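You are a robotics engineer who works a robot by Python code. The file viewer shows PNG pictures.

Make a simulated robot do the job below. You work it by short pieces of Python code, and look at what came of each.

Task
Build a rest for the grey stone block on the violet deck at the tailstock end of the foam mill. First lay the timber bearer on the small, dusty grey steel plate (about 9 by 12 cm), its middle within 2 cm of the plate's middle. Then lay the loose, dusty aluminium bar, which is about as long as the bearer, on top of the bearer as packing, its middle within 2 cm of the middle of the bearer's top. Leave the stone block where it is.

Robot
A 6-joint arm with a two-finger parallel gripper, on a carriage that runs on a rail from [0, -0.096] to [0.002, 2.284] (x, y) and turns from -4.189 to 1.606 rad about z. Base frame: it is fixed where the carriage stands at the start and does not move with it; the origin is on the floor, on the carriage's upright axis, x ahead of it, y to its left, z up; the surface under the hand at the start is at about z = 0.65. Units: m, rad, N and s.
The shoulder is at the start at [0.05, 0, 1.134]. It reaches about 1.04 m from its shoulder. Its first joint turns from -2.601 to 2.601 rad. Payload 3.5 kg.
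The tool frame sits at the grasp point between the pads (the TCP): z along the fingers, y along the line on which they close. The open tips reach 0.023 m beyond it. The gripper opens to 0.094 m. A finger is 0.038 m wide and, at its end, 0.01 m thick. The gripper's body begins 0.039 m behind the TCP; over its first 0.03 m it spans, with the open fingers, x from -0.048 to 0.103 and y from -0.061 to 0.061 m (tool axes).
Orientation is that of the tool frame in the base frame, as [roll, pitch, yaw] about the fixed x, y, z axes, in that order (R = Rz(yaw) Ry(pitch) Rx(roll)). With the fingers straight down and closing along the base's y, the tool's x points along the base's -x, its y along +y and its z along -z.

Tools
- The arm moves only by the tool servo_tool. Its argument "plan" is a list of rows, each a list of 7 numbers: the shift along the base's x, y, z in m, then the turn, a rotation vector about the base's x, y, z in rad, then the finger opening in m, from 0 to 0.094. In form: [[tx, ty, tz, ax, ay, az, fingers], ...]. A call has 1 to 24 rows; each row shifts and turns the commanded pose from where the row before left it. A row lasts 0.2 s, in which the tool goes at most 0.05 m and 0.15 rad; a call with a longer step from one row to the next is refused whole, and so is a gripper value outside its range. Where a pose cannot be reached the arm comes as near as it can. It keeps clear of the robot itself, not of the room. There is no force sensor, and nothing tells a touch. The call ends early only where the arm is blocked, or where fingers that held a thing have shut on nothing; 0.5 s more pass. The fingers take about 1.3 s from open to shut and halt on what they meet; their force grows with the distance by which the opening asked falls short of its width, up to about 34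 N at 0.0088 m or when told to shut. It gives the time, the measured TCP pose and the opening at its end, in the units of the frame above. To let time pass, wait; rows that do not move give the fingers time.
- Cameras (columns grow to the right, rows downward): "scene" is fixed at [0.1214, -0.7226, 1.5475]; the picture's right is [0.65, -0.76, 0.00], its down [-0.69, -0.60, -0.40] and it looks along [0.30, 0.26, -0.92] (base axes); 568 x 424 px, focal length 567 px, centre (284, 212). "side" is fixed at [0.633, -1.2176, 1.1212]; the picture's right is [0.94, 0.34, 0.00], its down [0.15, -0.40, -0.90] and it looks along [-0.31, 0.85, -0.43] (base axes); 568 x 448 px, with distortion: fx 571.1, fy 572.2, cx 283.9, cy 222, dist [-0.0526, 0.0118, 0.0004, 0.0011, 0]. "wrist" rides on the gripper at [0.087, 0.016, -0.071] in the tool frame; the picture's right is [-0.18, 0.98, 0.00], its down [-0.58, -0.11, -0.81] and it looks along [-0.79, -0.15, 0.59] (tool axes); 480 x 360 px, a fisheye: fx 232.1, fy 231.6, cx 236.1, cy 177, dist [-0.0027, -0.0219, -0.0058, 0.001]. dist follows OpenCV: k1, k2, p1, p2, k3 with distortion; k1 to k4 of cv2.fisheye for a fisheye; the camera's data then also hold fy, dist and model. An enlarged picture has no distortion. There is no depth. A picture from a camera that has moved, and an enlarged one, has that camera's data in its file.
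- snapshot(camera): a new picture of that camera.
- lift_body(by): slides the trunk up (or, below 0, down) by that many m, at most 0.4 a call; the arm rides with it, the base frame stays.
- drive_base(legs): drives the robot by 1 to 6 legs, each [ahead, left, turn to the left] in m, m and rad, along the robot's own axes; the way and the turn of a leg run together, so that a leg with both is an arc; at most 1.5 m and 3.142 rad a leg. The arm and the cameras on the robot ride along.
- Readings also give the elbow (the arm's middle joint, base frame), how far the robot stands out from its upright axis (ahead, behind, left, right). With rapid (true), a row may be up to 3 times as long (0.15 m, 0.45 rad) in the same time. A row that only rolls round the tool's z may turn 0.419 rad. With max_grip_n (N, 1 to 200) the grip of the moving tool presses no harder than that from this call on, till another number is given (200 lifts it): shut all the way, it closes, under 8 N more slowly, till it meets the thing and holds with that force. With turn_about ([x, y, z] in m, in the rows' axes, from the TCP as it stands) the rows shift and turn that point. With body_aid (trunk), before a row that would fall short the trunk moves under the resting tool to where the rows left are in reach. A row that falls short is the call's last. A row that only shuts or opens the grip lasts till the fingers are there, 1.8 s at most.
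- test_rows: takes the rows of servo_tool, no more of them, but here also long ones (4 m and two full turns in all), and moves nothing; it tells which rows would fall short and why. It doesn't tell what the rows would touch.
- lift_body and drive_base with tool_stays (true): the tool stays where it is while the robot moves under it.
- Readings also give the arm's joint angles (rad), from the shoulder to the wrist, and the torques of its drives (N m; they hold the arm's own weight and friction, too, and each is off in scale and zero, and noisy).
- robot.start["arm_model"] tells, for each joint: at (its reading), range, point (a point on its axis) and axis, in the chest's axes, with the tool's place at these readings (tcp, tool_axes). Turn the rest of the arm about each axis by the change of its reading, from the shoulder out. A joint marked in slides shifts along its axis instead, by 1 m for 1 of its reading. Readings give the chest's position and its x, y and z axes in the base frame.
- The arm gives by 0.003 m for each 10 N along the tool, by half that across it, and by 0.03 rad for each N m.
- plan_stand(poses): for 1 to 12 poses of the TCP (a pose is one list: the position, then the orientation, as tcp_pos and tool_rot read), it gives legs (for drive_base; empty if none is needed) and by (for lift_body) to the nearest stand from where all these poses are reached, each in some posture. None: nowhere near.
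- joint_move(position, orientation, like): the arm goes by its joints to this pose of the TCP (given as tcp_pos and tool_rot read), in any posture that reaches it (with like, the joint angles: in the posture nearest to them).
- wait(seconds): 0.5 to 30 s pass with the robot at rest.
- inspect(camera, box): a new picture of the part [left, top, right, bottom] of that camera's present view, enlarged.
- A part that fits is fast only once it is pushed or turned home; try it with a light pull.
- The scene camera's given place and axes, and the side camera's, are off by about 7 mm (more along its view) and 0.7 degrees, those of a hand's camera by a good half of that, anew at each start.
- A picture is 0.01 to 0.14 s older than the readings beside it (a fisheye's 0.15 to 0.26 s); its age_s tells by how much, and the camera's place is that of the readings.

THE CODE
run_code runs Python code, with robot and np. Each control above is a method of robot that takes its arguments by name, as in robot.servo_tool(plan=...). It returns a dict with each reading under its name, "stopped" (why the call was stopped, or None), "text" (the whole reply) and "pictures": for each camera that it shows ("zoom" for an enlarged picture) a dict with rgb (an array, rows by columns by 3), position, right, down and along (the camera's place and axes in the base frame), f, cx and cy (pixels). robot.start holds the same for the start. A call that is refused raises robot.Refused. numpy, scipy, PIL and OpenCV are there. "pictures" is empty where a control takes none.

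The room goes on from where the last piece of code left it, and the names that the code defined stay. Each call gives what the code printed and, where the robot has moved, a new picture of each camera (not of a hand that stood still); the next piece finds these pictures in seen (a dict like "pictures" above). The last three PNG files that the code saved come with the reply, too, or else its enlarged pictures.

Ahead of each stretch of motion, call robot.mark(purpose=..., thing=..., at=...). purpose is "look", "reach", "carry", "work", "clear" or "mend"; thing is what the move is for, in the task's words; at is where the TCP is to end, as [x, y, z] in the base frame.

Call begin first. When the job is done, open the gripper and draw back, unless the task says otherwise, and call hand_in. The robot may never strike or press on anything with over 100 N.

Request:
begin()

```text
The code runs in /workdir/runs/start0.
t: 0.0
tcp_pos: [0.0494, -0.5044, 0.9598]
tool_rot: [3.141, 0.0, -3.141]
opening: 0.094
joint angles: [1.573, 0.0, 0.052, 0.052, 0.0, -1.571, -1.573]
joint torques: [-0.01, -0.06, -0.1, -0.27, -0.04, -0.03, -0.01]
elbow: [0.0471, -0.4064, 1.1332]
trunk travel left (down, up): [-0.659, 0.311]
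robot x, y, heading: [0.0011, 0.0011, 0.002]
stands out: [0.219, 0.219, 2.494, 0.567]
chest position: [-0.0005, 0.0002, 1.1342]
chest axes: [[1.0, 0.0, 0.0], [0.0, 1.0, 0.0], [0.0, 0.0, 1.0]]
at 0 s; pictures: scene, wrist, side
```

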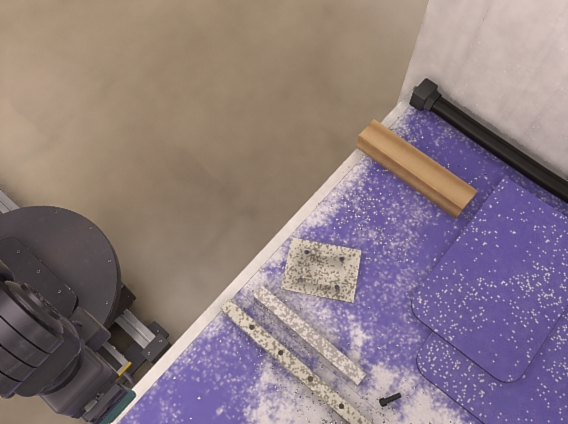

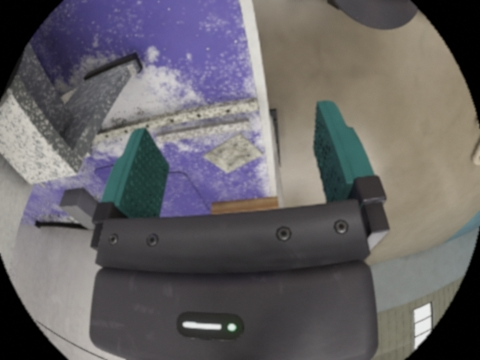

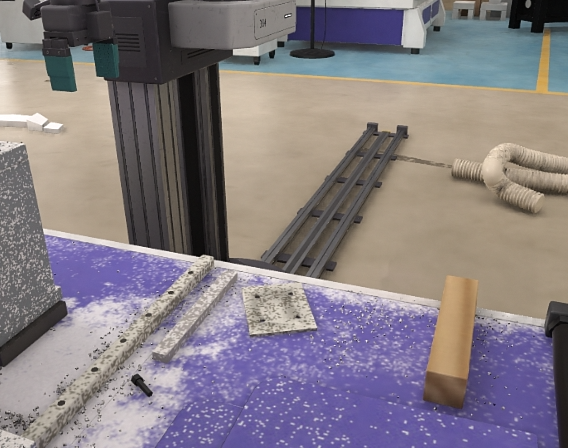

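```python
import numpy as np, cv2
from PIL import Image
print({k:v for k,v in robot.start.items() if k not in('pictures','text')})
for k,p in robot.start['pictures'].items():
    print(k,{a:b for a,b in p.items() if a!='rgb'})
Z={}
def insp(name,cam,box):
    r=robot.inspect(camera=cam,box=box)
    p=r['pictures']['zoom']; Z[name]=p
    Image.fromarray(p['rgb']).save(name+'.png')
    print(name,p['rgb'].shape,{a:b for a,b in p.items() if a!='rgb'})
insp('sc_bearer','scene',[340,105,500,225])
insp('sc_plate','scene',[200,220,420,410])
insp('si_plate','side',[130,240,340,400])
```

```text
{'stopped': None, 't': 0.0, 'tcp_pos': [0.0494, -0.5044, 0.9598], 'tool_rot': [3.141, 0.0, -3.141], 'opening': 0.094, 'joint angles': [1.573, 0.0, 0.052, 0.052, 0.0, -1.571, -1.573], 'joint torques': [-0.01, -0.06, -0.1, -0.27, -0.04, -0.03, -0.01], 'elbow': [0.0471, -0.4064, 1.1332], 'trunk travel left (down, up)': [-0.659, 0.311], 'robot x, y, heading': [0.0011, 0.0011, 0.002], 'stands out': [0.219, 0.219, 2.494, 0.567], 'chest position': [-0.0005, 0.0002, 1.1342], 'chest axes': [[1.0, 0.0, 0.0], [0.0, 1.0, 0.0], [0.0, 0.0, 1.0]], 'arm_model': {'at': [1.57289, 0.0, 0.05288, 0.05288, -0.00035, -1.57062, -1.57272], 'range': [[-2.56563, 2.56563], [0.0, 0.0], [0.0, 0.24435], [0.0, 0.24435], [-2.86234, 2.86234], [-2.00713, 2.00713], [-3.00197, 3.00197]], 'point': [[0.05, 0.0, -0.11], [0.05, 0.0, 0.0], [0.0493, -0.3329, 0.0], [0.0491, -0.4057, 0.0], [0.0491, -0.4057, 0.0], [0.0489, -0.5057, 0.0], [0.0489, -0.5057, -0.065]], 'axis': [[0.0, 0.0, -1.0], [0.0, 0.0, 0.0], [-0.0021, -1.0, 0.0], [-0.0021, -1.0, 0.0], [-0.0021, -1.0, 0.0], [-1.0, 0.0021, 0.0003], [-0.0003, -0.0002, -1.0]], 'slides': [False, False, True, True, False, False, False], 'tcp': [0.0489, -0.5057, -0.172], 'tool_axes': [[-1.0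, 0.0003, 0.0003], [0.0003, 1.0, -0.0002], [-0.0003, -0.0002, -1.0]]}}
scene {'position': array([ 0.1214, -0.7226,  1.5475]), 'right': array([ 0.653 , -0.7574,  0.    ]), 'down': array([-0.6943, -0.5986, -0.3995]), 'along': array([ 0.3025,  0.2609, -0.9167]), 'f': 566.8, 'cx': 284.0, 'cy': 212.0, 'age_s': 0.106}
wrist {'position': array([-0.0395, -0.4908,  1.0325]), 'right': array([1.838e-01, 9.830e-01, 7.000e-04]), 'down': array([ 0.5812, -0.1092,  0.8064]), 'along': array([ 0.7928, -0.1477, -0.5913]), 'f': 232.1, 'cx': 236.1, 'cy': 177.0, 'fy': 231.6, 'dist': array([-0.0027, -0.0219, -0.0058,  0.001 ]), 'model': 'fisheye', 'age_s': 0.25}
side {'position': array([ 0.633 , -1.2176,  1.1212]), 'right': array([0.9393, 0.3431, 0.    ]), 'down': array([ 0.147 , -0.4026, -0.9035]), 'along': array([-0.31  ,  0.8487, -0.4286]), 'f': 571.1, 'cx': 283.9, 'cy': 222.0, 'fy': 572.2, 'dist': array([-0.0526,  0.0118,  0.0004,  0.0011,  0.    ]), 'model': 'radial', 'age_s': 0.1}
sc_bearer (424, 568, 3) {'position': array([ 0.1214, -0.7226,  1.5475]), 'right': array([ 0.653 , -0.7574,  0.    ]), 'down': array([-0.6943, -0.5986, -0.3995]), 'along': array([ 0.3025,  0.2609, -0.9167]), 'f': 2002.8, 'cx': -196.5, 'cy': 378.1, 'age_s': 0.106}
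sc_plate (424, 568, 3) {'position': array([ 0.1214, -0.7226,  1.5475]), 'right': array([ 0.653 , -0.7574,  0.    ]), 'down': array([-0.6943, -0.5986, -0.3995]), 'along': array([ 0.3025,  0.2609, -0.9167]), 'f': 1264.9, 'cx': 226.0, 'cy': -17.9, 'age_s': 0.106}
si_plate (447, 568, 3) {'position': array([ 0.633 , -1.2176,  1.1212]), 'right': array([0.9393, 0.3431, 0.    ]), 'down': array([ 0.147 , -0.4026, -0.9035]), 'along': array([-0.31  ,  0.8487, -0.4286]), 'f': 1532.4, 'cx': 416.9, 'cy': -41.3, 'age_s': 0.1}
at 0 s; pictures: sc_bearer.png, sc_plate.png, si_plate.png
```

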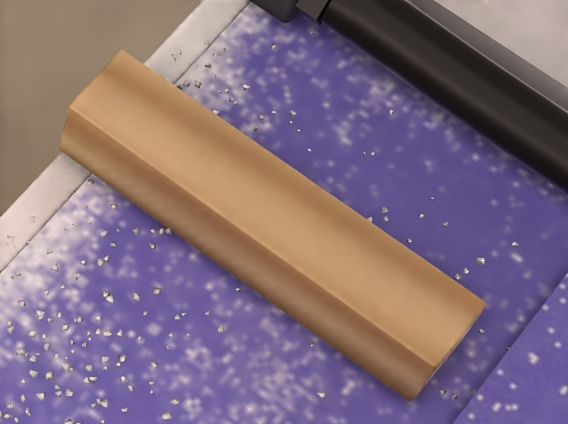

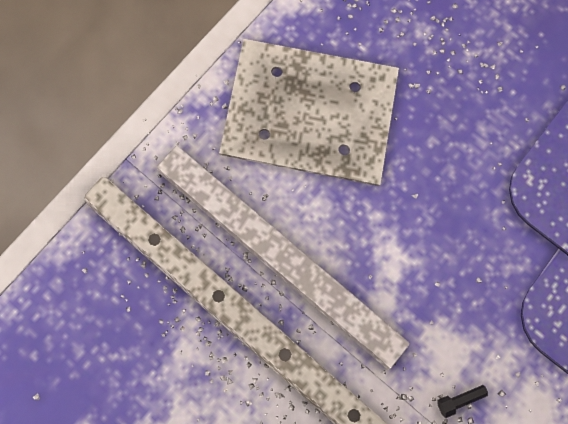

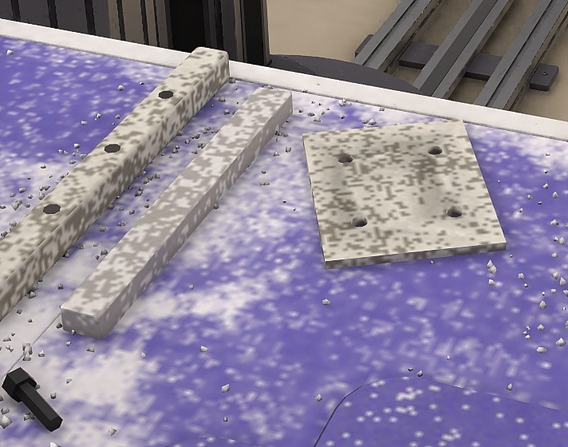

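```python
insp('si_bearer','side',[380,265,530,415])
insp('si_left','side',[0,120,260,448])
insp('wr','wrist',[30,20,330,245])
```

```text
si_bearer (447, 568, 3) {'position': array([ 0.633 , -1.2176,  1.1212]), 'right': array([0.9393, 0.3431, 0.    ]), 'down': array([ 0.147 , -0.4026, -0.9035]), 'along': array([-0.31  ,  0.8487, -0.4286]), 'f': 1675.0, 'cx': -222.8, 'cy': -126.1, 'age_s': 0.1}
si_left (447, 568, 3) {'position': array([ 0.633 , -1.2176,  1.1212]), 'right': array([0.9393, 0.3431, 0.    ]), 'down': array([ 0.147 , -0.4026, -0.9035]), 'along': array([-0.31  ,  0.8487, -0.4286]), 'f': 764.5, 'cx': 396.1, 'cy': 138.4, 'age_s': 0.1}
wr (480, 480, 3) {'position': array([-0.0395, -0.4908,  1.0325]), 'right': array([1.838e-01, 9.830e-01, 7.000e-04]), 'down': array([ 0.5812, -0.1092,  0.8064]), 'along': array([ 0.7928, -0.1477, -0.5913]), 'f': 179.7, 'cx': 385.2, 'cy': 385.2, 'age_s': 0.25}
at 0 s; pictures: si_bearer.png, si_left.png, wr.png
```

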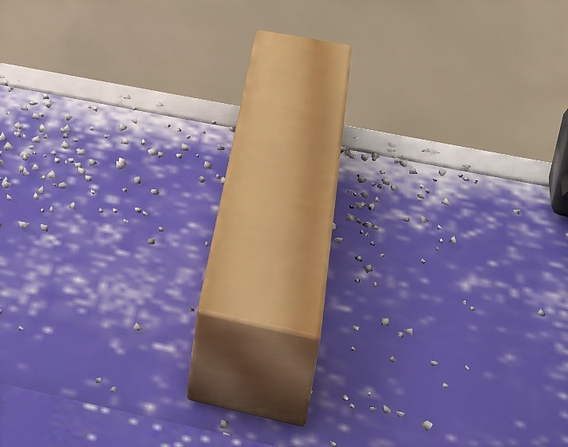

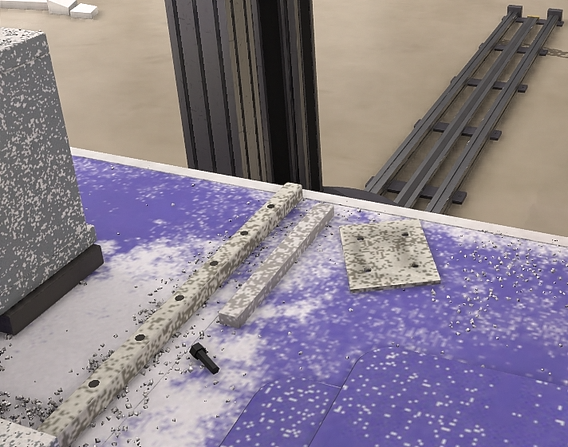

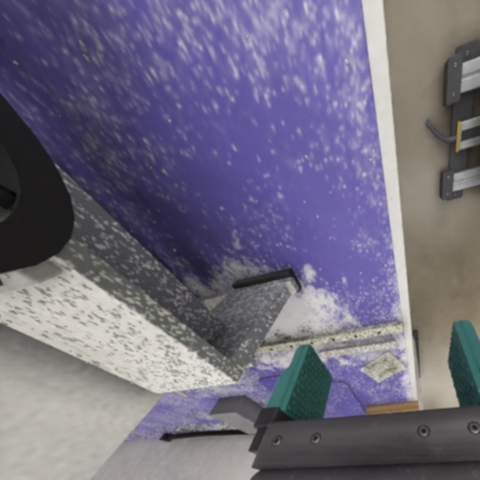

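```python
def ray(p,u,v):
    if p.get('model')=='fisheye':
        K=np.array([[p['f'],0,p['cx']],[0,p['fy'],p['cy']],[0,0,1]])
        x,y=cv2.fisheye.undistortPoints(np.array([[[u,v]]],float),K,np.array(p['dist'],float))[0,0]
    elif p.get('model')=='radial':
        K=np.array([[p['f'],0,p['cx']],[0,p['fy'],p['cy']],[0,0,1]])
        x,y=cv2.undistortPoints(np.array([[[u,v]]],float),K,np.array(p['dist'],float))[0,0]
    else:
        x=(u-p['cx'])/p['f'];y=(v-p['cy'])/p.get('fy',p['f'])
    d=x*np.array(p['right'])+y*np.array(p['down'])+np.array(p['along'])
    return np.array(p['position']),d/np.linalg.norm(d)
def tri(*rs):
    A=np.zeros((3,3));b=np.zeros(3)
    for o,d in rs:
        M=np.eye(3)-np.outer(d,d);A+=M;b+=M@o
    x=np.linalg.solve(A,b)
    return x,[np.linalg.norm(np.cross(x-o,d)) for o,d in rs]
def onz(r,z):
    o,d=r;return o+d*(z-o[2])/d[2]
def proj(p,X):
    X=np.atleast_2d(np.array(X,float))-np.array(p['position'])
    c=X@np.array([p['right'],p['down'],p['along']]).T
    K=np.array([[p['f'],0,p['cx']],[0,p.get('fy',p['f']),p['cy']],[0,0,1]])
    if p.get('model')=='fisheye':
        return cv2.fisheye.projectPoints(c[None],np.zeros(3),np.zeros(3),K,np.array(p['dist'],float))[0].reshape(-1,2)
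    return cv2.projectPoints(c,np.zeros(3),np.zeros(3),K,np.array(p.get('dist',np.zeros(5)),float))[0].reshape(-1,2)
np.set_printoptions(precision=4,suppress=True)
pairs={
'bearer far-left top':(('sc_bearer',69,108),('si_bearer',257,30)),
'bearer far-right top':(('sc_bearer',122,50),('si_bearer',351,45)),
'bearer near-left top':(('sc_bearer',435,367),('si_bearer',197,312)),
'bearer near-right top':(('sc_bearer',486,303),('si_bearer',320,338)),
'bearer near-left bot':(('sc_bearer',412,401),('si_bearer',188,398)),
'plate A':(('sc_plate',243,39),('si_plate',463,121)),
'plate B':(('sc_plate',399,68),('si_plate',506,242)),
'plate C':(('sc_plate',381,184),('si_plate',325,261)),
'plate D':(('sc_plate',220,152),('si_plate',303,135)),
'hole A':(('sc_plate',277,72),('si_plate',435,150)),
'hole B':(('sc_plate',355,87),('si_plate',454,212)),
'hole C':(('sc_plate',344,150),('si_plate',359,222)),
'hole D':(('sc_plate',264,133),('si_plate',345,158)),
'bar far-right':(('sc_plate',178,145),('si_plate',291,92)),
'bar far-left':(('sc_plate',160,165),('si_plate',261,87)),
'bar near-right':(('sc_plate',409,343),('si_plate',99,315)),
'bar near-left':(('sc_plate',392,365),('si_plate',62,308)),
'rail h1':(('sc_plate',154,239),('si_plate',166,94)),
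'rail h2':(('sc_plate',218,296),('si_plate',113,148)),
'rail h3':(('sc_plate',285,355),('si_plate',52,209)),
}
for k,(a,b) in pairs.items():
    r1=ray(Z[a[0]],*a[1:]);r2=ray(Z[b[0]],*b[1:])
    x,e=tri(r1,r2);print(k,x,np.round(e,4))
```

```text
bearer far-left top [ 0.6043 -0.4819  0.7004] [0.0084 0.0084]
bearer far-right top [ 0.6479 -0.4817  0.7009] [0.0083 0.0083]
bearer near-left top [ 0.6047 -0.6961  0.6978] [0.0069 0.0069]
bearer near-right top [ 0.6488 -0.696   0.6979] [0.0075 0.0075]
bearer near-left bot [ 0.6056 -0.6964  0.6561] [0.007 0.007]
plate A [ 0.394  -0.5058  0.6593] [0.0072 0.0072]
plate B [ 0.4518 -0.6092  0.66  ] [0.0068 0.0068]
plate C [ 0.3726 -0.6534  0.6596] [0.006 0.006]
plate D [ 0.3151 -0.5506  0.66  ] [0.0061 0.0061]
hole A [ 0.39   -0.5423  0.6608] [0.0071 0.0071]
hole B [ 0.4187 -0.5935  0.66  ] [0.0069 0.0069]
hole C [ 0.3755 -0.6173  0.6594] [0.0066 0.0066]
hole D [ 0.3468 -0.5656  0.6607] [0.0062 0.0062]
bar far-right [ 0.2971 -0.5264  0.671 ] [0.0062 0.0062]
bar far-left [ 0.2778 -0.5262  0.6704] [0.0062 0.0062]
bar near-right [ 0.2953 -0.7359  0.6675] [0.0052 0.0052]
bar near-left [ 0.2761 -0.7362  0.6669] [0.0048 0.0048]
rail h1 [ 0.2346 -0.5596  0.6758] [0.0058 0.0058]
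rail h2 [ 0.2342 -0.6183  0.6746] [0.0057 0.0057]
rail h3 [ 0.2339 -0.6776  0.6739] [0.0054 0.0054]
at 0 s; pictures: none, as the robot has not moved
```

```python
r=robot.test_rows(plan=[[0.577,-0.085,-0.16,0,0,-1.571,0.08],[0,0,-0.115,0,0,0,0.08],[0,0,0.05,0,0,0,0.04],[-0.243,0.01,0,0,0,0,0.04]])
print(r['text'])
r=robot.test_rows(plan=[[0.577,-0.085,0,0,0,-1.571,0.08],[0,0,-0.02,0,0,0,0.08],[0,0,-0.02,0,0,0,0.08],[0,0,-0.02,0,0,0,0.08],[0,0,-0.02,0,0,0,0.08],[0,0,-0.02,0,0,0,0.08]])
print(r['text'])
print(robot.plan_stand(poses=[[0.626,-0.589,0.68,3.1416,0,1.5708],[0.626,-0.589,0.78,3.1416,0,1.5708],[0.287,-0.631,0.675,3.1416,0,1.5708]])['text'])
S=robot.start['pictures']
print('black end',tri(ray(S['scene'],425,90),ray(S['side'],562,310)))
for uv in [(66,312),(2,365),(142,385)]: print(uv,onz(ray(S['side'],*uv),0.65))
insp('si_grip','side',[20,0,150,110])
insp('sc_grip','scene',[0,280,180,424])
insp('wr2','wrist',[170,85,290,215])
```

```text
would fall short: row 1, 2, 3, 4 (row 1: the arm can't take that pose from this posture; short by 0.601 m and 1.553 rad; no clear posture reaches the last pose from here; with body_aid the robot looks for a place from which the rows are in reach)
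would fall short: row 2, 3, 4, 5, 6 (row 2: the arm is stretched; short by 0.02 m and 0.0 rad; the last pose is in reach with the trunk moved by -0.1 m; with body_aid the robot looks for a place from which the rows are in reach)
legs: None
by: None
black end (array([ 0.7578, -0.5142,  0.6973]), [np.float64(0.006284611492352144), np.float64(0.006284611492352059)])
(66, 312) [ 0.0986 -0.68    0.65  ]
(2, 365) [ 0.1    -0.8065  0.65  ]
(142, 385) [ 0.2884 -0.7743  0.65  ]
si_grip (447, 568, 3) {'position': array([ 0.633 , -1.2176,  1.1212]), 'right': array([0.9393, 0.3431, 0.    ]), 'down': array([ 0.147 , -0.4026, -0.9035]), 'along': array([-0.31  ,  0.8487, -0.4286]), 'f': 2244.7, 'cx': 1078.2, 'cy': 888.5, 'age_s': 0.1}
sc_grip (424, 568, 3) {'position': array([ 0.1214, -0.7226,  1.5475]), 'right': array([ 0.653 , -0.7574,  0.    ]), 'down': array([-0.6943, -0.5986, -0.3995]), 'along': array([ 0.3025,  0.2609, -0.9167]), 'f': 1669.0, 'cx': 836.2, 'cy': -200.2, 'age_s': 0.106}
wr2 (480, 480, 3) {'position': array([-0.0395, -0.4908,  1.0325]), 'right': array([0.1838, 0.983 , 0.0007]), 'down': array([ 0.5812, -0.1092,  0.8064]), 'along': array([ 0.7928, -0.1477, -0.5913]), 'f': 795.8, 'cx': 263.7, 'cy': 344.4, 'age_s': 0.25}
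at 0 s; pictures: scene, wrist, side, si_grip.png, sc_grip.png, wr2.png
```

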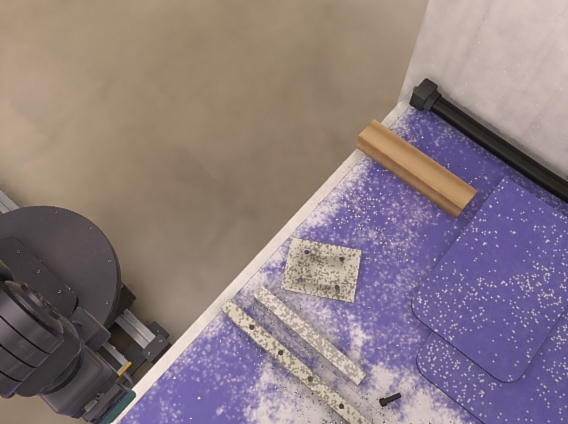

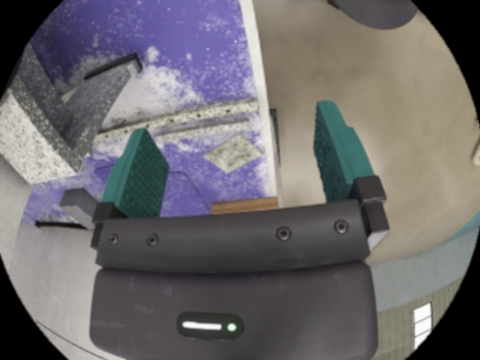

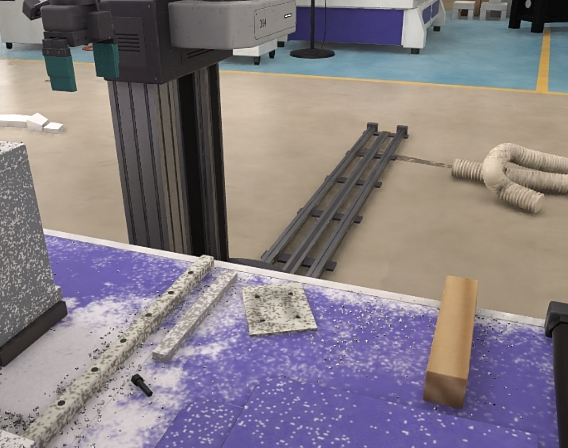

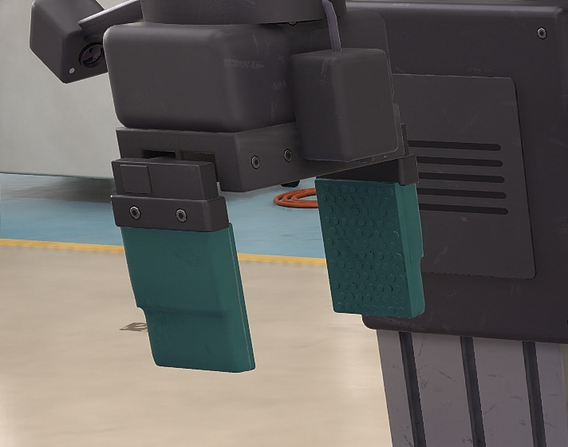

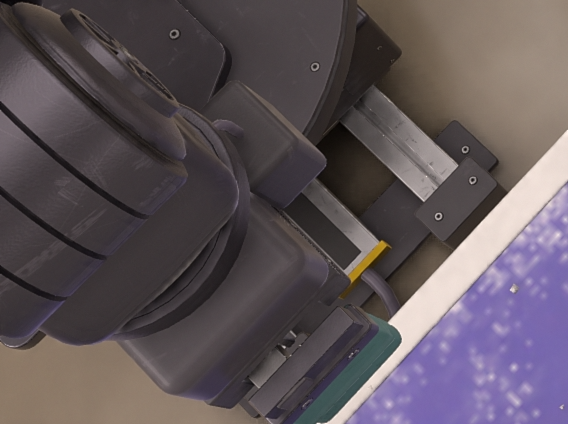

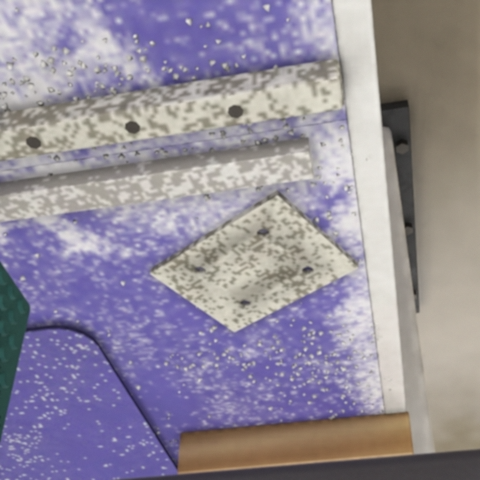

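```python
from scipy.optimize import least_squares
from scipy.spatial.transform import Rotation as Rot
def toolR(rot): return Rot.from_euler('xyz',rot).as_matrix()
CAM={k:('scene' if k.startswith('sc') else 'side' if k.startswith('si') else 'wrist') for k in Z}
def corr(p,d):
    q=dict(p);M=np.array([p['right'],p['down'],p['along']]).T
    U,_,Vt=np.linalg.svd(M);M=U@Vt
    M2=M@Rot.from_rotvec(d[3:]).as_matrix()
    q['position']=np.array(p['position'])+M@d[:3]
    q['right'],q['down'],q['along']=M2.T
    return q
def camof(k): return 'scene' if k.startswith('sc') else 'side' if k.startswith('si') else 'wrist'
obs={k:list(v) for k,v in pairs.items()}
for k,uv in {'plate A':(358,265),'plate B':(234,332),'plate C':(150,272),'plate D':(278,196),'hole A':(307,270),'hole B':(244,303),'hole C':(198,269),'hole D':(263,232),'rail h1':(236,112),'rail h2':(132,127),'rail h3':(34,142),'bar far-right':(317,180),'bar far-left':(313,152)}.items():
    obs[k].append(('wr2',)+uv)
t=np.array(robot.start['tcp_pos'])
known=[(t+[-0.019,0.047,-0.023],('si_grip',333,312)),(t+[0.019,0.047,-0.023],('si_grip',413,318)),(t+[-0.019,-0.057,-0.023],('si_grip',156,366)),(t+[0.019,-0.057,-0.023],('si_grip',244,373))]
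for X,o in known: print(proj(Z[o[0]],X),o)
def ba():
    names=list(obs)
    x0=np.concatenate([np.zeros(18)]+[tri(*[ray(Z[o[0]],*o[1:]) for o in obs[n]])[0] for n in names])
    idx={'scene':0,'side':6,'wrist':12}
    sig=np.array([.005,.005,.009,.009,.009,.009]*2+[.003,.003,.004,.005,.005,.005])
    def res(x):
        C={k:corr(Z[k],x[idx[camof(k)]:idx[camof(k)]+6]) for k in Z}
        out=[x[:18]/sig]
        for i,n in enumerate(names):
            for o in obs[n]:
                out.append((proj(C[o[0]],x[18+3*i:21+3*i])[0]-o[1:])/(1.0 if 'hole' in n or 'rail h' in n else 2.0))
        for X,o in known: out.append((proj(C[o[0]],X)[0]-o[1:])/4)
        return np.concatenate(out)
    s=least_squares(res,x0,loss='soft_l1',f_scale=2,x_scale=0.005)
    D={c:s.x[i:i+6] for c,i in idx.items()}
    P={n:s.x[18+3*i:21+3*i] for i,n in enumerate(names)}
    sd=np.sqrt(np.diag(np.linalg.inv(s.jac.T@s.jac)))
    print('cost',s.cost,'n',len(s.fun)-len(s.x),D)
    for i,n in enumerate(names): print(n,P[n],sd[18+3*i:21+3*i])
    return D,P
D,P=ba()
```

```text
[[326.2124 326.6402]] ('si_grip', 333, 312)
[[405.4598 333.2237]] ('si_grip', 413, 318)
[[148.1885 380.5979]] ('si_grip', 156, 366)
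[[233.4751 388.6817]] ('si_grip', 244, 373)
cost 8.440223585323533 n 54 {'scene': array([ 0.0005, -0.001 , -0.0047,  0.0044, -0.0029,  0.0004]), 'side': array([-0.002 ,  0.003 ,  0.0038, -0.0052, -0.0048,  0.0086]), 'wrist': array([-0.0008,  0.    , -0.0011, -0.0037, -0.0001, -0.0005])}
bearer far-left top [ 0.6044 -0.4779  0.6924] [0.0042 0.0038 0.0042]
bearer far-right top [ 0.6484 -0.4775  0.6927] [0.0045 0.004  0.0044]
bearer near-left top [ 0.6042 -0.6951  0.6922] [0.0042 0.0036 0.0039]
bearer near-right top [ 0.6486 -0.6947  0.6921] [0.0045 0.0037 0.0041]
bearer near-left bot [ 0.605  -0.6954  0.6503] [0.0043 0.0037 0.0042]
plate A [ 0.3925 -0.5031  0.6519] [0.0032 0.0033 0.0036]
plate B [ 0.4507 -0.6075  0.6538] [0.0034 0.0033 0.0036]
plate C [ 0.3708 -0.652   0.6534] [0.0032 0.0031 0.0034]
plate D [ 0.3133 -0.5485  0.6536] [0.0029 0.0031 0.0033]
hole A [ 0.3885 -0.5399  0.6538] [0.0031 0.0031 0.0034]
hole B [ 0.4174 -0.5919  0.6537] [0.0032 0.0031 0.0034]
hole C [ 0.374  -0.6162  0.6535] [0.0031 0.003  0.0033]
hole D [ 0.3448 -0.5636  0.6539] [0.0029 0.003  0.0032]
bar far-right [ 0.295  -0.5224  0.6636] [0.0029 0.0031 0.0032]
bar far-left [ 0.275  -0.5217  0.662 ] [0.0028 0.0031 0.0031]
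bar near-right [ 0.2937 -0.736   0.6632] [0.003  0.0031 0.0032]
bar near-left [ 0.2744 -0.7364  0.6625] [0.003  0.0031 0.0032]
rail h1 [ 0.2324 -0.5579  0.6698] [0.0026 0.0028 0.0028]
rail h2 [ 0.2322 -0.6176  0.6694] [0.0027 0.0028 0.0027]
rail h3 [ 0.232  -0.677   0.6691] [0.0027 0.0028 0.0027]
at 0 s; pictures: none, as the robot has not moved
```

```python
last=robot.start
def prof(n):
    w=np.minimum(np.minimum(np.arange(n)+0.7,n-np.arange(n)-0.3),3.0); return w/w.sum()
def rows(d,yaw,op,vmax=0.045,wmax=0.135):
    d=np.array(d,float);n=1
    while prof(n).max()*np.linalg.norm(d)>vmax or prof(n).max()*abs(yaw)>wmax: n+=1
    return [[*(d*w).tolist(),0,0,float(yaw*w),op] for w in prof(n)]
def show(r):
    global last
    last=r
    print({k:r[k] for k in ('stopped','t','tcp_pos','tool_rot','opening','joint angles','joint torques','chest position') if k in r})
robot.mark(purpose='reach',thing='timber bearer',at=[0.6264,-0.586,0.68])
pl=rows([0.6264-0.0494,-0.586+0.5044,0],-1.571,0.08)
print(len(pl),robot.test_rows(plan=pl)['text'])
r=robot.servo_tool(plan=pl);show(r)
if r['stopped'] is None:
    r=robot.lift_body(by=-0.19);show(r)
```

```text
16 every row is in reach
{'stopped': None, 't': 3.6, 'tcp_pos': [0.6259, -0.5887, 0.9624], 'tool_rot': [-3.137, 0.004, 1.571], 'opening': 0.0798, 'joint angles': [0.794, 0.0, 0.211, 0.211, -0.005, -1.573, 0.777], 'joint torques': [0.16, -0.01, -0.4, -0.37, 0.09, 0.05, -0.05], 'chest position': [-0.0005, 0.0002, 1.1342]}
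{'stopped': None, 't': 6.2, 'tcp_pos': [0.6246, -0.5883, 0.7722], 'tool_rot': [-3.138, 0.004, 1.573], 'opening': 0.0798, 'joint angles': [0.794, 0.0, 0.211, 0.211, -0.003, -1.571, 0.775], 'joint torques': [-0.02, -0.03, -0.21, 0.1, 0.01, -0.02, -0.01], 'chest position': [-0.0004, -0.0009, 0.9438]}
at 6 s; pictures: scene, wrist, side
```

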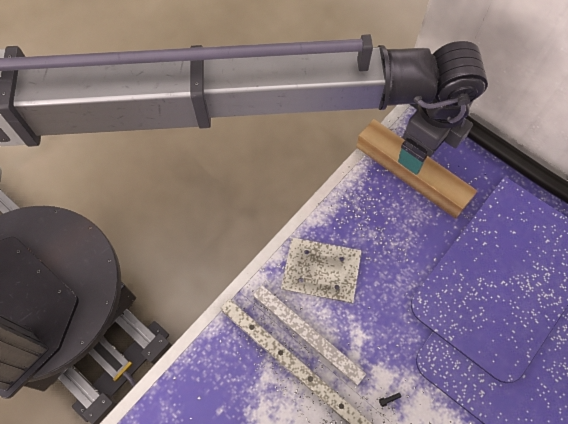

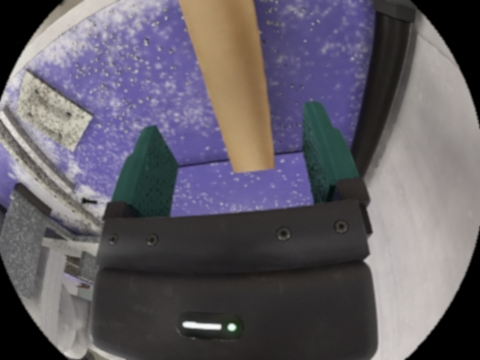

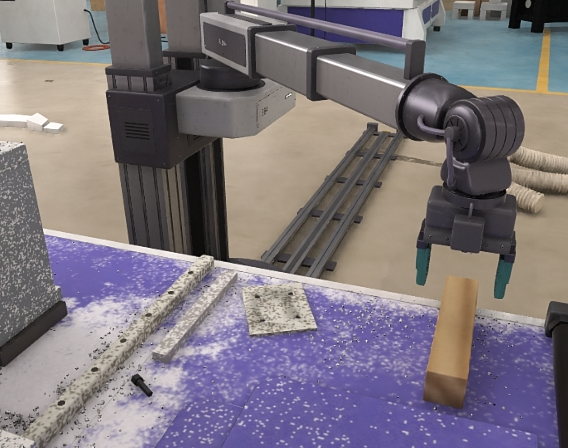

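```python
insp('wr3','wrist',[200,105,300,205])
insp('wr4','wrist',[10,65,100,155])
insp('si_grip2','side',[400,215,530,320])
for k,ns in {'wr3':['bearer near-left top','bearer near-right top'],'wr4':['plate A','plate B','plate C','plate D','hole A','hole B','hole C','hole D','bar far-right']}.items():
    for n in ns: print(k,n,proj(corr(Z[k],D['wrist']),P[n]))
t2=np.array(last['tcp_pos']);R2=toolR(last['tool_rot'])
for y in(-.05,-.04,.04,.05): print(y,t2+R2@[-0.019,y,0.023],proj(corr(Z['si_grip2'],D['side']),t2+R2@[-0.019,y,0.023]))
```

```text
wr3 (480, 480, 3) {'position': array([ 0.6416, -0.5019,  0.8438]), 'right': array([ 0.9833, -0.1819, -0.004 ]), 'down': array([-0.104 , -0.5799,  0.8081]), 'along': array([-0.1493, -0.7941, -0.5891]), 'f': 1054.6, 'cx': 171.0, 'cy': 348.3, 'age_s': 0.251}
wr4 (480, 480, 3) {'position': array([ 0.6416, -0.5019,  0.8438]), 'right': array([ 0.9833, -0.1819, -0.004 ]), 'down': array([-0.104 , -0.5799,  0.8081]), 'along': array([-0.1493, -0.7941, -0.5891]), 'f': 235.8, 'cx': 505.4, 'cy': 505.4, 'age_s': 0.251}
si_grip2 (447, 568, 3) {'position': array([ 0.633 , -1.2176,  1.1212]), 'right': array([0.9393, 0.3431, 0.    ]), 'down': array([ 0.147 , -0.4026, -0.9035]), 'along': array([-0.31  ,  0.8487, -0.4286]), 'f': 2410.5, 'cx': -485.9, 'cy': 29.7, 'age_s': 0.101}
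wr3 bearer near-left top [[170.3576 316.3911]]
wr3 bearer near-right top [[359.9274 294.1715]]
wr4 plate A [[127.968  304.7988]]
wr4 plate B [[330.6875 428.5449]]
wr4 plate C [[300.2705 471.0015]]
wr4 plate D [[134.5044 394.5953]]
wr4 hole A [[191.629  367.0204]]
wr4 hole B [[286.2277 419.7673]]
wr4 hole C [[272.5938 446.6602]]
wr4 hole D [[186.1546 405.0296]]
wr4 bar far-right [[ 53.4649 372.687 ]]
-0.05 [ 0.5746 -0.6075  0.7495] [[ 73.4243 286.7135]]
-0.04 [ 0.5846 -0.6075  0.7494] [[108.8781 292.8818]]
0.04 [ 0.6646 -0.6073  0.7491] [[404.4542 344.3065]]
0.05 [ 0.6746 -0.6073  0.7491] [[442.9646 351.0066]]
at 6 s; pictures: wr3.png, wr4.png, si_grip2.png
```

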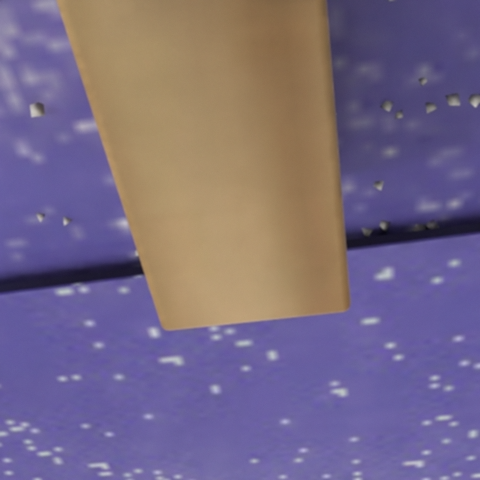

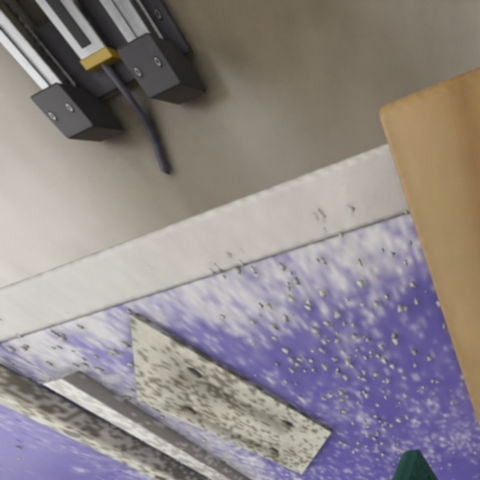

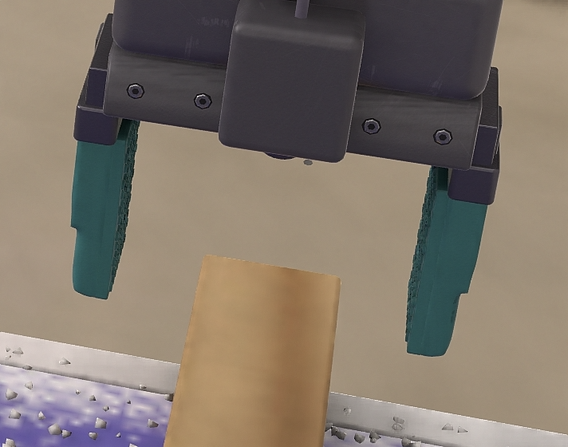

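```python
for k,uv in {'bearer near-left top':(163,331),'bearer near-right top':(350,310)}.items(): obs[k].append(('wr3',)+uv)
for k,uv in {'plate A':(130,313),'plate B':(331,433),'plate C':(303,474),'plate D':(136,398),'hole A':(194,371),'hole B':(287,424),'hole C':(274,450),'hole D':(188,409),'bearer far-left top':(381,108)}.items(): obs[k].append(('wr4',)+uv)
known+= [(t2+R2@[-0.019,-0.04,0.023],('si_grip2',108,299)),(t2+R2@[-0.019,0.04,0.023],('si_grip2',406,353))]
D,P=ba()
bc=np.mean([P[k] for k in P if k.startswith('bearer') and k.endswith('top')],0);print(bc)
pc=np.mean([P[k] for k in P if k.startswith('plate') or k.startswith('hole')],0);print(pc)
```

```text
cost 13.185283676882428 n 80 {'scene': array([ 0.0002, -0.0012, -0.0072,  0.0047, -0.0023,  0.0026]), 'side': array([-0.0058, -0.0001,  0.0039, -0.0075, -0.0008,  0.0064]), 'wrist': array([ 0.0008, -0.0016, -0.0034, -0.0091, -0.0037,  0.0013])}
bearer far-left top [ 0.6046 -0.4781  0.6942] [0.001  0.0017 0.0018]
bearer far-right top [ 0.648  -0.4786  0.6953] [0.0012 0.0021 0.002 ]
bearer near-left top [ 0.6031 -0.6961  0.6951] [0.0008 0.0012 0.0012]
bearer near-right top [ 0.6473 -0.6959  0.6951] [0.0009 0.0012 0.0012]
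bearer near-left bot [ 0.6042 -0.6963  0.653 ] [0.001  0.0014 0.0017]
plate A [ 0.3923 -0.5037  0.6539] [0.0011 0.0014 0.0016]
plate B [ 0.4504 -0.6083  0.656 ] [0.001  0.0013 0.0016]
plate C [ 0.3707 -0.6527  0.6552] [0.0011 0.0012 0.0016]
plate D [ 0.313  -0.5482  0.655 ] [0.0012 0.0013 0.0016]
hole A [ 0.3886 -0.5401  0.6552] [0.0009 0.0012 0.0014]
hole B [ 0.4172 -0.5925  0.6557] [0.0008 0.0011 0.0014]
hole C [ 0.3738 -0.6167  0.6552] [0.0008 0.001  0.0014]
hole D [ 0.3447 -0.5638  0.6554] [0.0009 0.0011 0.0014]
bar far-right [ 0.2949 -0.5224  0.6646] [0.0013 0.0016 0.0017]
bar far-left [ 0.2749 -0.5215  0.663 ] [0.0013 0.0015 0.0017]
bar near-right [ 0.2931 -0.7361  0.6647] [0.0013 0.0013 0.0018]
bar near-left [ 0.2739 -0.7365  0.664 ] [0.0013 0.0013 0.0018]
rail h1 [ 0.2322 -0.5576  0.6705] [0.0011 0.0011 0.0013]
rail h2 [ 0.2318 -0.6174  0.6702] [0.0011 0.001  0.0013]
rail h3 [ 0.2315 -0.6769  0.67  ] [0.0011 0.0009 0.0013]
[ 0.6258 -0.5872  0.6949]
[ 0.3813 -0.5782  0.6552]
at 6 s; pictures: none, as the robot has not moved
```

```python
robot.mark(purpose='reach',thing='timber bearer',at=[0.625,-0.588,0.681])
r=robot.lift_body(by=0.681-last['tcp_pos'][2]);show(r)
if r['stopped'] is None:
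    r=robot.servo_tool(plan=[[0,0,0,0,0,0,0.0]],max_grip_n=30);show(r)
    insp('si_g3','side',[400,270,530,415])
```

```text
{'stopped': None, 't': 7.8, 'tcp_pos': [0.6256, -0.5875, 0.6818], 'tool_rot': [-3.138, 0.004, 1.573], 'opening': 0.0798, 'joint angles': [0.794, 0.0, 0.211, 0.211, -0.003, -1.571, 0.775], 'joint torques': [0.28, -0.03, 0.05, -0.22, 0.03, -0.02, -0.03], 'chest position': [-0.0002, -0.0009, 0.8524]}
{'stopped': None, 't': 9.4, 'tcp_pos': [0.6257, -0.5875, 0.6818], 'tool_rot': [-3.14, 0.0, 1.574], 'opening': 0.0449, 'joint angles': [0.794, 0.0, 0.211, 0.211, -0.002, -1.571, 0.773], 'joint torques': [0.33, -0.05, 0.3, 0.09, -0.02, 0.01, -0.02], 'chest position': [-0.0002, -0.0009, 0.8524]}
si_g3 (447, 568, 3) {'position': array([ 0.633 , -1.2176,  1.1212]), 'right': array([0.9393, 0.3431, 0.    ]), 'down': array([ 0.147 , -0.4026, -0.9035]), 'along': array([-0.31  ,  0.8487, -0.4286]), 'f': 1731.7, 'cx': -270.5, 'cy': -145.5, 'age_s': 0.101}
at 9 s; pictures: scene, wrist, side, si_g3.png
```

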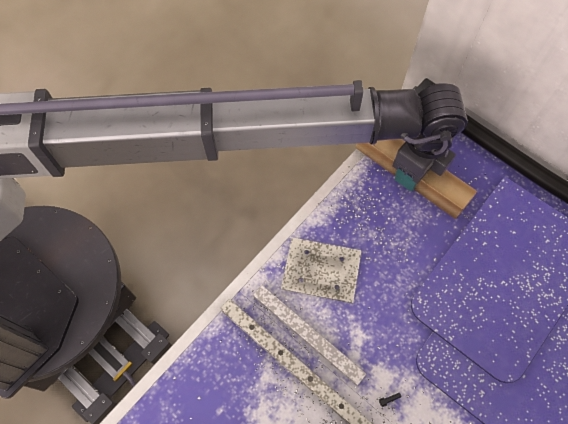

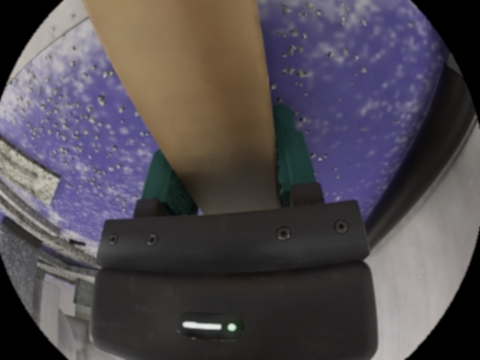

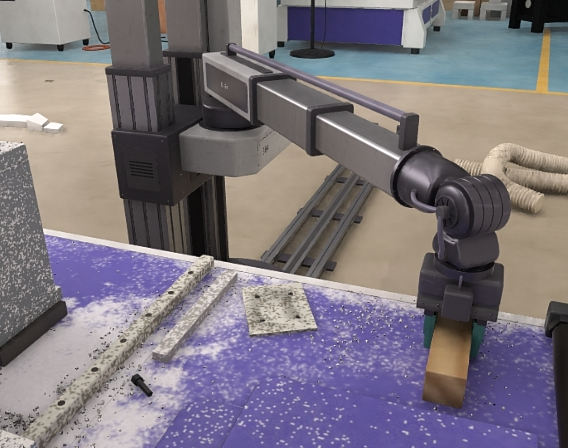

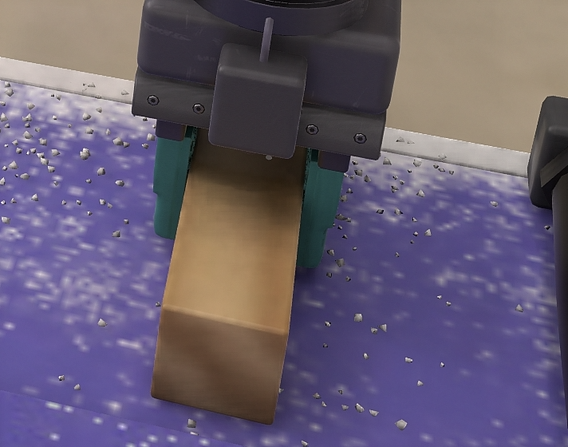

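```python
g1=np.array(last['tcp_pos'])
robot.mark(purpose='carry',thing='timber bearer',at=[0.3813,-0.5785,0.687])
r=robot.lift_body(by=0.045);show(r)
if r['stopped'] is None and r['opening']>0.04:
    c=np.array(r['tcp_pos'])
    pl=rows([0.3813-c[0],-0.5785-c[1],0],0,0.0,vmax=0.04)
    tr=robot.test_rows(plan=pl)['text'];print(len(pl),tr)
    if tr.startswith('every'):
        r=robot.servo_tool(plan=pl);show(r)
        insp('si_g4','side',[190,220,370,370])
        insp('sc_g4','scene',[240,200,400,330])
```

```text
{'stopped': None, 't': 10.4, 'tcp_pos': [0.6264, -0.5885, 0.7262], 'tool_rot': [-3.138, 0.0, 1.574], 'opening': 0.0449, 'joint angles': [0.794, 0.0, 0.211, 0.211, -0.003, -1.571, 0.775], 'joint torques': [-0.26, -0.05, 0.13, 0.18, -0.04, -0.04, 0.02], 'chest position': [-0.0006, -0.0002, 0.8997]}
9 every row is in reach
{'stopped': None, 't': 12.5, 'tcp_pos': [0.3803, -0.5766, 0.7255], 'tool_rot': [-3.14, 0.0, 1.574], 'opening': 0.0449, 'joint angles': [1.049, 0.0, 0.133, 0.133, -0.003, -1.571, 0.518], 'joint torques': [-0.33, -0.04, 0.58, 0.63, -0.09, -0.1, 0.03], 'chest position': [0.0011, -0.0005, 0.8988]}
si_g4 (447, 568, 3) {'position': array([ 0.633 , -1.2176,  1.1212]), 'right': array([0.9393, 0.3431, 0.    ]), 'down': array([ 0.147 , -0.4026, -0.9035]), 'along': array([-0.31  ,  0.8487, -0.4286]), 'f': 1696.3, 'cx': 295.9, 'cy': 5.8, 'age_s': 0.098}
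sc_g4 (424, 568, 3) {'position': array([ 0.1214, -0.7226,  1.5475]), 'right': array([ 0.653 , -0.7574,  0.    ]), 'down': array([-0.6943, -0.5986, -0.3995]), 'along': array([ 0.3025,  0.2609, -0.9167]), 'f': 1848.7, 'cx': 166.6, 'cy': 39.1, 'age_s': 0.105}
at 13 s; pictures: scene, wrist, side, si_g4.png, sc_g4.png
```

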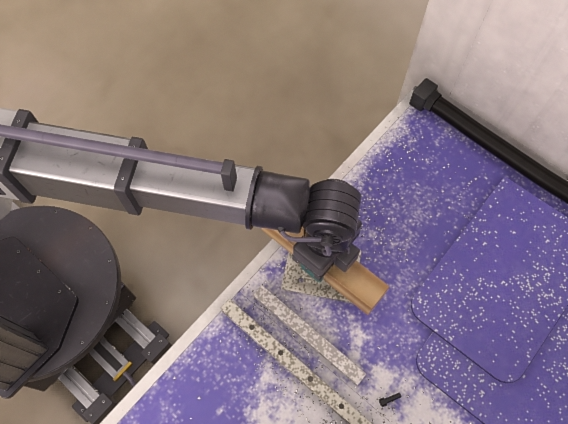

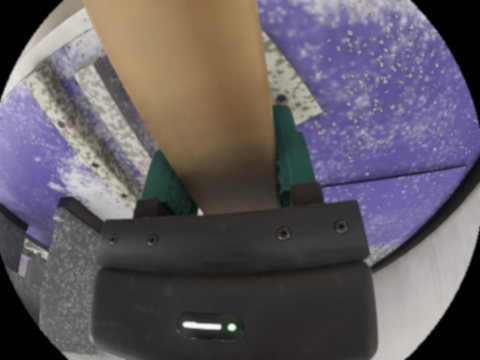

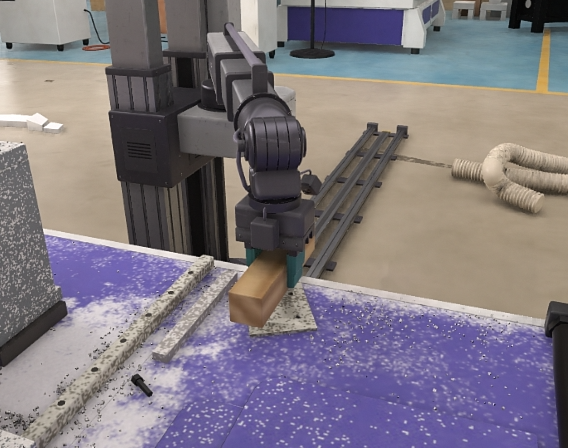

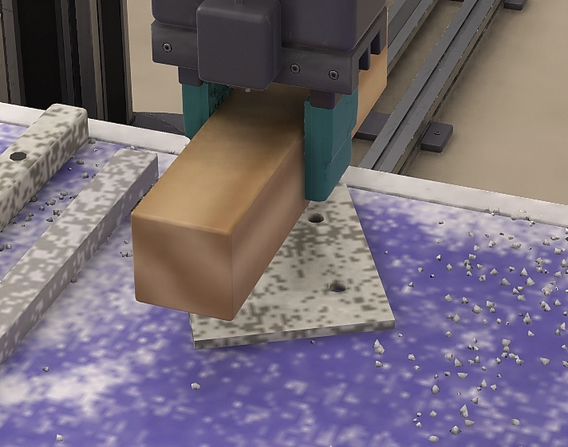

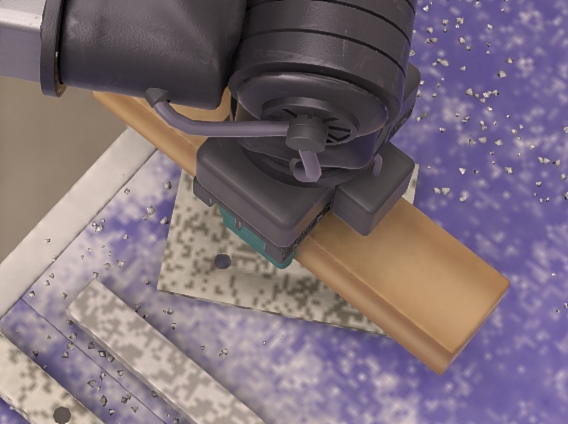

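```python
insp('wr5','wrist',[35,45,165,205])
robot.mark(purpose='carry',thing='timber bearer',at=[0.381,-0.578,0.686])
r=robot.lift_body(by=-0.0405);show(r)
insp('si_g5','side',[190,230,370,380])
for n in ['bar far-right','bar far-left','rail h1','rail h2','rail h3']: print(n,proj(corr(Z['wr5'],D['wrist']),P[n]))
```

```text
wr5 (480, 480, 3) {'position': array([ 0.3955, -0.4914,  0.7973]), 'right': array([ 0.9834, -0.1816, -0.0019]), 'down': array([-0.1058, -0.5816,  0.8066]), 'along': array([-0.1476, -0.7929, -0.5911]), 'f': 384.5, 'cx': 602.2, 'cy': 405.0, 'age_s': 0.249}
{'stopped': None, 't': 13.4, 'tcp_pos': [0.3791, -0.5778, 0.6872], 'tool_rot': [3.141, 0.001, 1.573], 'opening': 0.0443, 'joint angles': [1.051, 0.0, 0.133, 0.133, 0.0, -1.569, 0.517], 'joint torques': [-0.19, -0.02, -0.11, -0.16, -0.13, 0.0, 0.04], 'chest position': [-0.0011, -0.0002, 0.8576]}
si_g5 (447, 568, 3) {'position': array([ 0.633 , -1.2176,  1.1212]), 'right': array([0.9393, 0.3431, 0.    ]), 'down': array([ 0.147 , -0.4026, -0.9035]), 'along': array([-0.31  ,  0.8487, -0.4286]), 'f': 1694.3, 'cx': 295.7, 'cy': -23.8, 'age_s': 0.104}
bar far-right [[304.8805 157.8354]]
bar far-left [[251.5483 165.3041]]
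rail h1 [[233.7314 290.7789]]
rail h2 [[340.941  382.3409]]
rail h3 [[407.1165 438.9163]]
at 13 s; pictures: scene, wrist, side, wr5.png, si_g5.png
```

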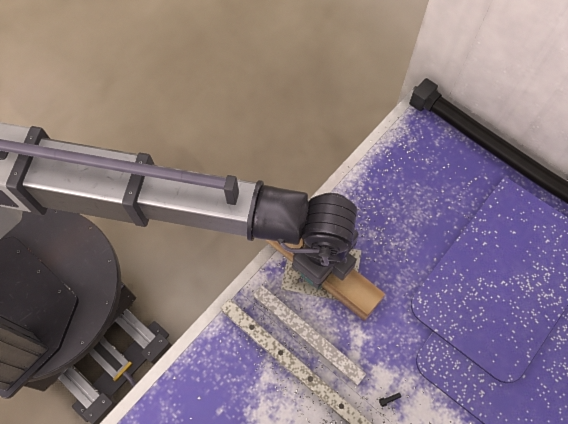

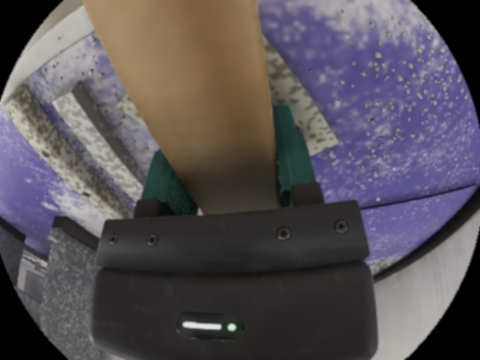

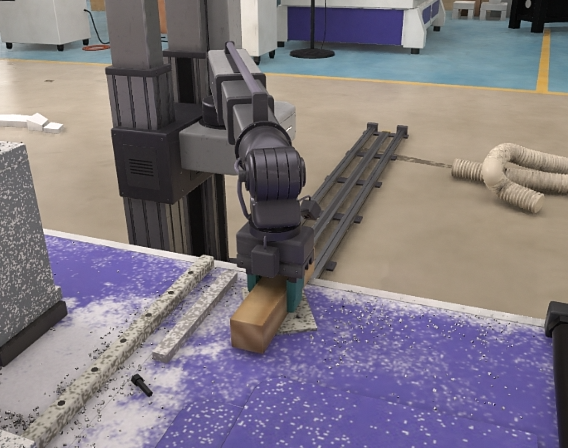

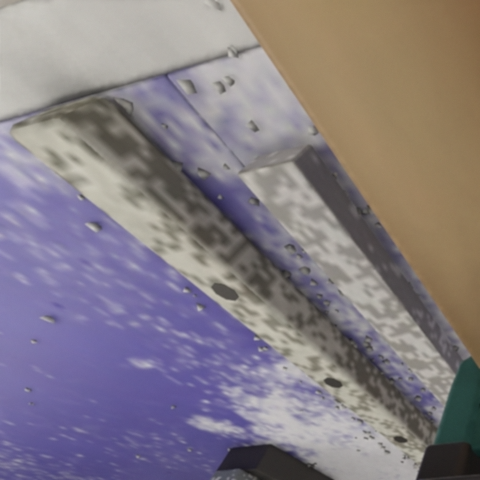

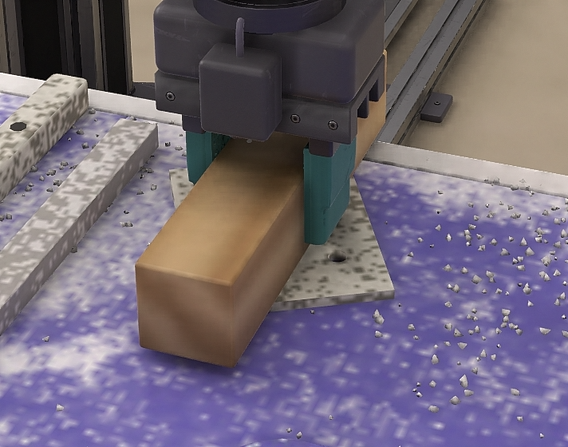

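```python
for k,uv in {'bar far-right':(294,160),'bar far-left':(238,172),'rail h1':(225,291),'rail h2':(333,383),'rail h3':(400,439)}.items(): obs[k].append(('wr5',)+uv)
D,P=ba()
barc=np.mean([P[k] for k in P if k.startswith('bar ')],0);print('bar',barc)
robot.mark(purpose='clear',thing='timber bearer',at=[0.380,-0.578,0.745])
r=robot.servo_tool(plan=[[0,0,0,0,0,0,0.068]]);show(r)
if r['opening']>0.06:
    r=robot.lift_body(by=0.058);show(r)
    if r['stopped'] is None:
        c=np.array(r['tcp_pos'])
        robot.mark(purpose='reach',thing='aluminium bar',at=[float(barc[0]),float(barc[1]),0.676])
        pl=rows([barc[0]-c[0],barc[1]-c[1],0],-0.005,0.044,vmax=0.035)
        r=robot.servo_tool(plan=pl);show(r)
        insp('wr6','wrist',[130,20,330,220])
        insp('si_g6','side',[130,225,340,385])
```

```text
cost 26.04794465677199 n 90 {'scene': array([-0.0038, -0.0019, -0.0124,  0.0041, -0.0008,  0.0034]), 'side': array([-0.0052, -0.0027,  0.0001, -0.0116, -0.0012,  0.0098]), 'wrist': array([ 0.0029, -0.0042, -0.0044, -0.0074, -0.0049,  0.0011])}
bearer far-left top [ 0.6061 -0.4756  0.6905] [0.0009 0.0016 0.0016]
bearer far-right top [ 0.6497 -0.4761  0.6918] [0.0012 0.002  0.0019]
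bearer near-left top [ 0.6046 -0.6954  0.6922] [0.0008 0.0011 0.0011]
bearer near-right top [ 0.6492 -0.6951  0.6923] [0.0008 0.0011 0.0012]
bearer near-left bot [ 0.6051 -0.6958  0.65  ] [0.001  0.0014 0.0017]
plate A [ 0.3915 -0.5014  0.6503] [0.0011 0.0013 0.0015]
plate B [ 0.45   -0.6069  0.6526] [0.001  0.0013 0.0015]
plate C [ 0.3695 -0.6514  0.652 ] [0.001  0.0012 0.0016]
plate D [ 0.3115 -0.5463  0.6517] [0.0011 0.0012 0.0015]
hole A [ 0.3877 -0.5381  0.6517] [0.0008 0.0011 0.0013]
hole B [ 0.4165 -0.5909  0.6523] [0.0007 0.0011 0.0013]
hole C [ 0.3726 -0.6153  0.652 ] [0.0008 0.001  0.0013]
hole D [ 0.3434 -0.562   0.6521] [0.0008 0.001  0.0013]
bar far-right [ 0.2928 -0.5203  0.6622] [0.001  0.0012 0.0015]
bar far-left [ 0.2721 -0.5198  0.6618] [0.001  0.0012 0.0015]
bar near-right [ 0.291  -0.7355  0.6625] [0.0012 0.0013 0.0018]
bar near-left [ 0.2716 -0.7359  0.6618] [0.0012 0.0013 0.0018]
rail h1 [ 0.2297 -0.5554  0.668 ] [0.0009 0.001  0.0013]
rail h2 [ 0.2292 -0.6155  0.668 ] [0.0008 0.0008 0.0012]
rail h3 [ 0.2288 -0.6753  0.6676] [0.0008 0.0007 0.0012]
bar [ 0.2819 -0.6279  0.6621]
{'stopped': None, 't': 14.4, 'tcp_pos': [0.3792, -0.5779, 0.6868], 'tool_rot': [3.141, 0.001, 1.573], 'opening': 0.0674, 'joint angles': [1.051, 0.0, 0.133, 0.133, 0.0, -1.569, 0.517], 'joint torques': [0.19, -0.04, 0.35, 0.1, 0.01, 0.01, -0.01], 'chest position': [-0.0008, -0.0006, 0.8575]}
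{'stopped': None, 't': 15.7, 'tcp_pos': [0.3803, -0.5778, 0.7438], 'tool_rot': [3.141, 0.001, 1.573], 'opening': 0.0674, 'joint angles': [1.051, 0.0, 0.133, 0.133, -0.002, -1.569, 0.517], 'joint torques': [-0.12, -0.08, -0.04, -0.05, 0.0, -0.02, -0.01], 'chest position': [-0.0006, 0.0002, 0.9156]}
{'stopped': None, 't': 17.2, 'tcp_pos': [0.2809, -0.6274, 0.7426], 'tool_rot': [3.139, 0.002, 1.563], 'opening': 0.0436, 'joint angles': [1.218, 0.0, 0.134, 0.134, 0.002, -1.569, 0.36], 'joint torques': [-0.4, -0.03, -0.19, 0.07, -0.08, -0.01, 0.02], 'chest position': [-0.0006, 0.0002, 0.9156]}
wr6 (480, 480, 3) {'position': array([ 0.2978, -0.5425,  0.8147]), 'right': array([ 0.982 , -0.1889,  0.0026]), 'down': array([-0.1137, -0.5798,  0.8069]), 'along': array([-0.1509, -0.7926, -0.5908]), 'f': 422.2, 'cx': 257.4, 'cy': 388.1, 'age_s': 0.244}
si_g6 (447, 568, 3) {'position': array([ 0.633 , -1.2176,  1.1212]), 'right': array([0.9393, 0.3431, 0.    ]), 'down': array([ 0.147 , -0.4026, -0.9035]), 'along': array([-0.31  ,  0.8487, -0.4286]), 'f': 1533.0, 'cx': 416.8, 'cy': -0.9, 'age_s': 0.094}
at 17 s; pictures: scene, wrist, side, wr6.png, si_g6.png
```

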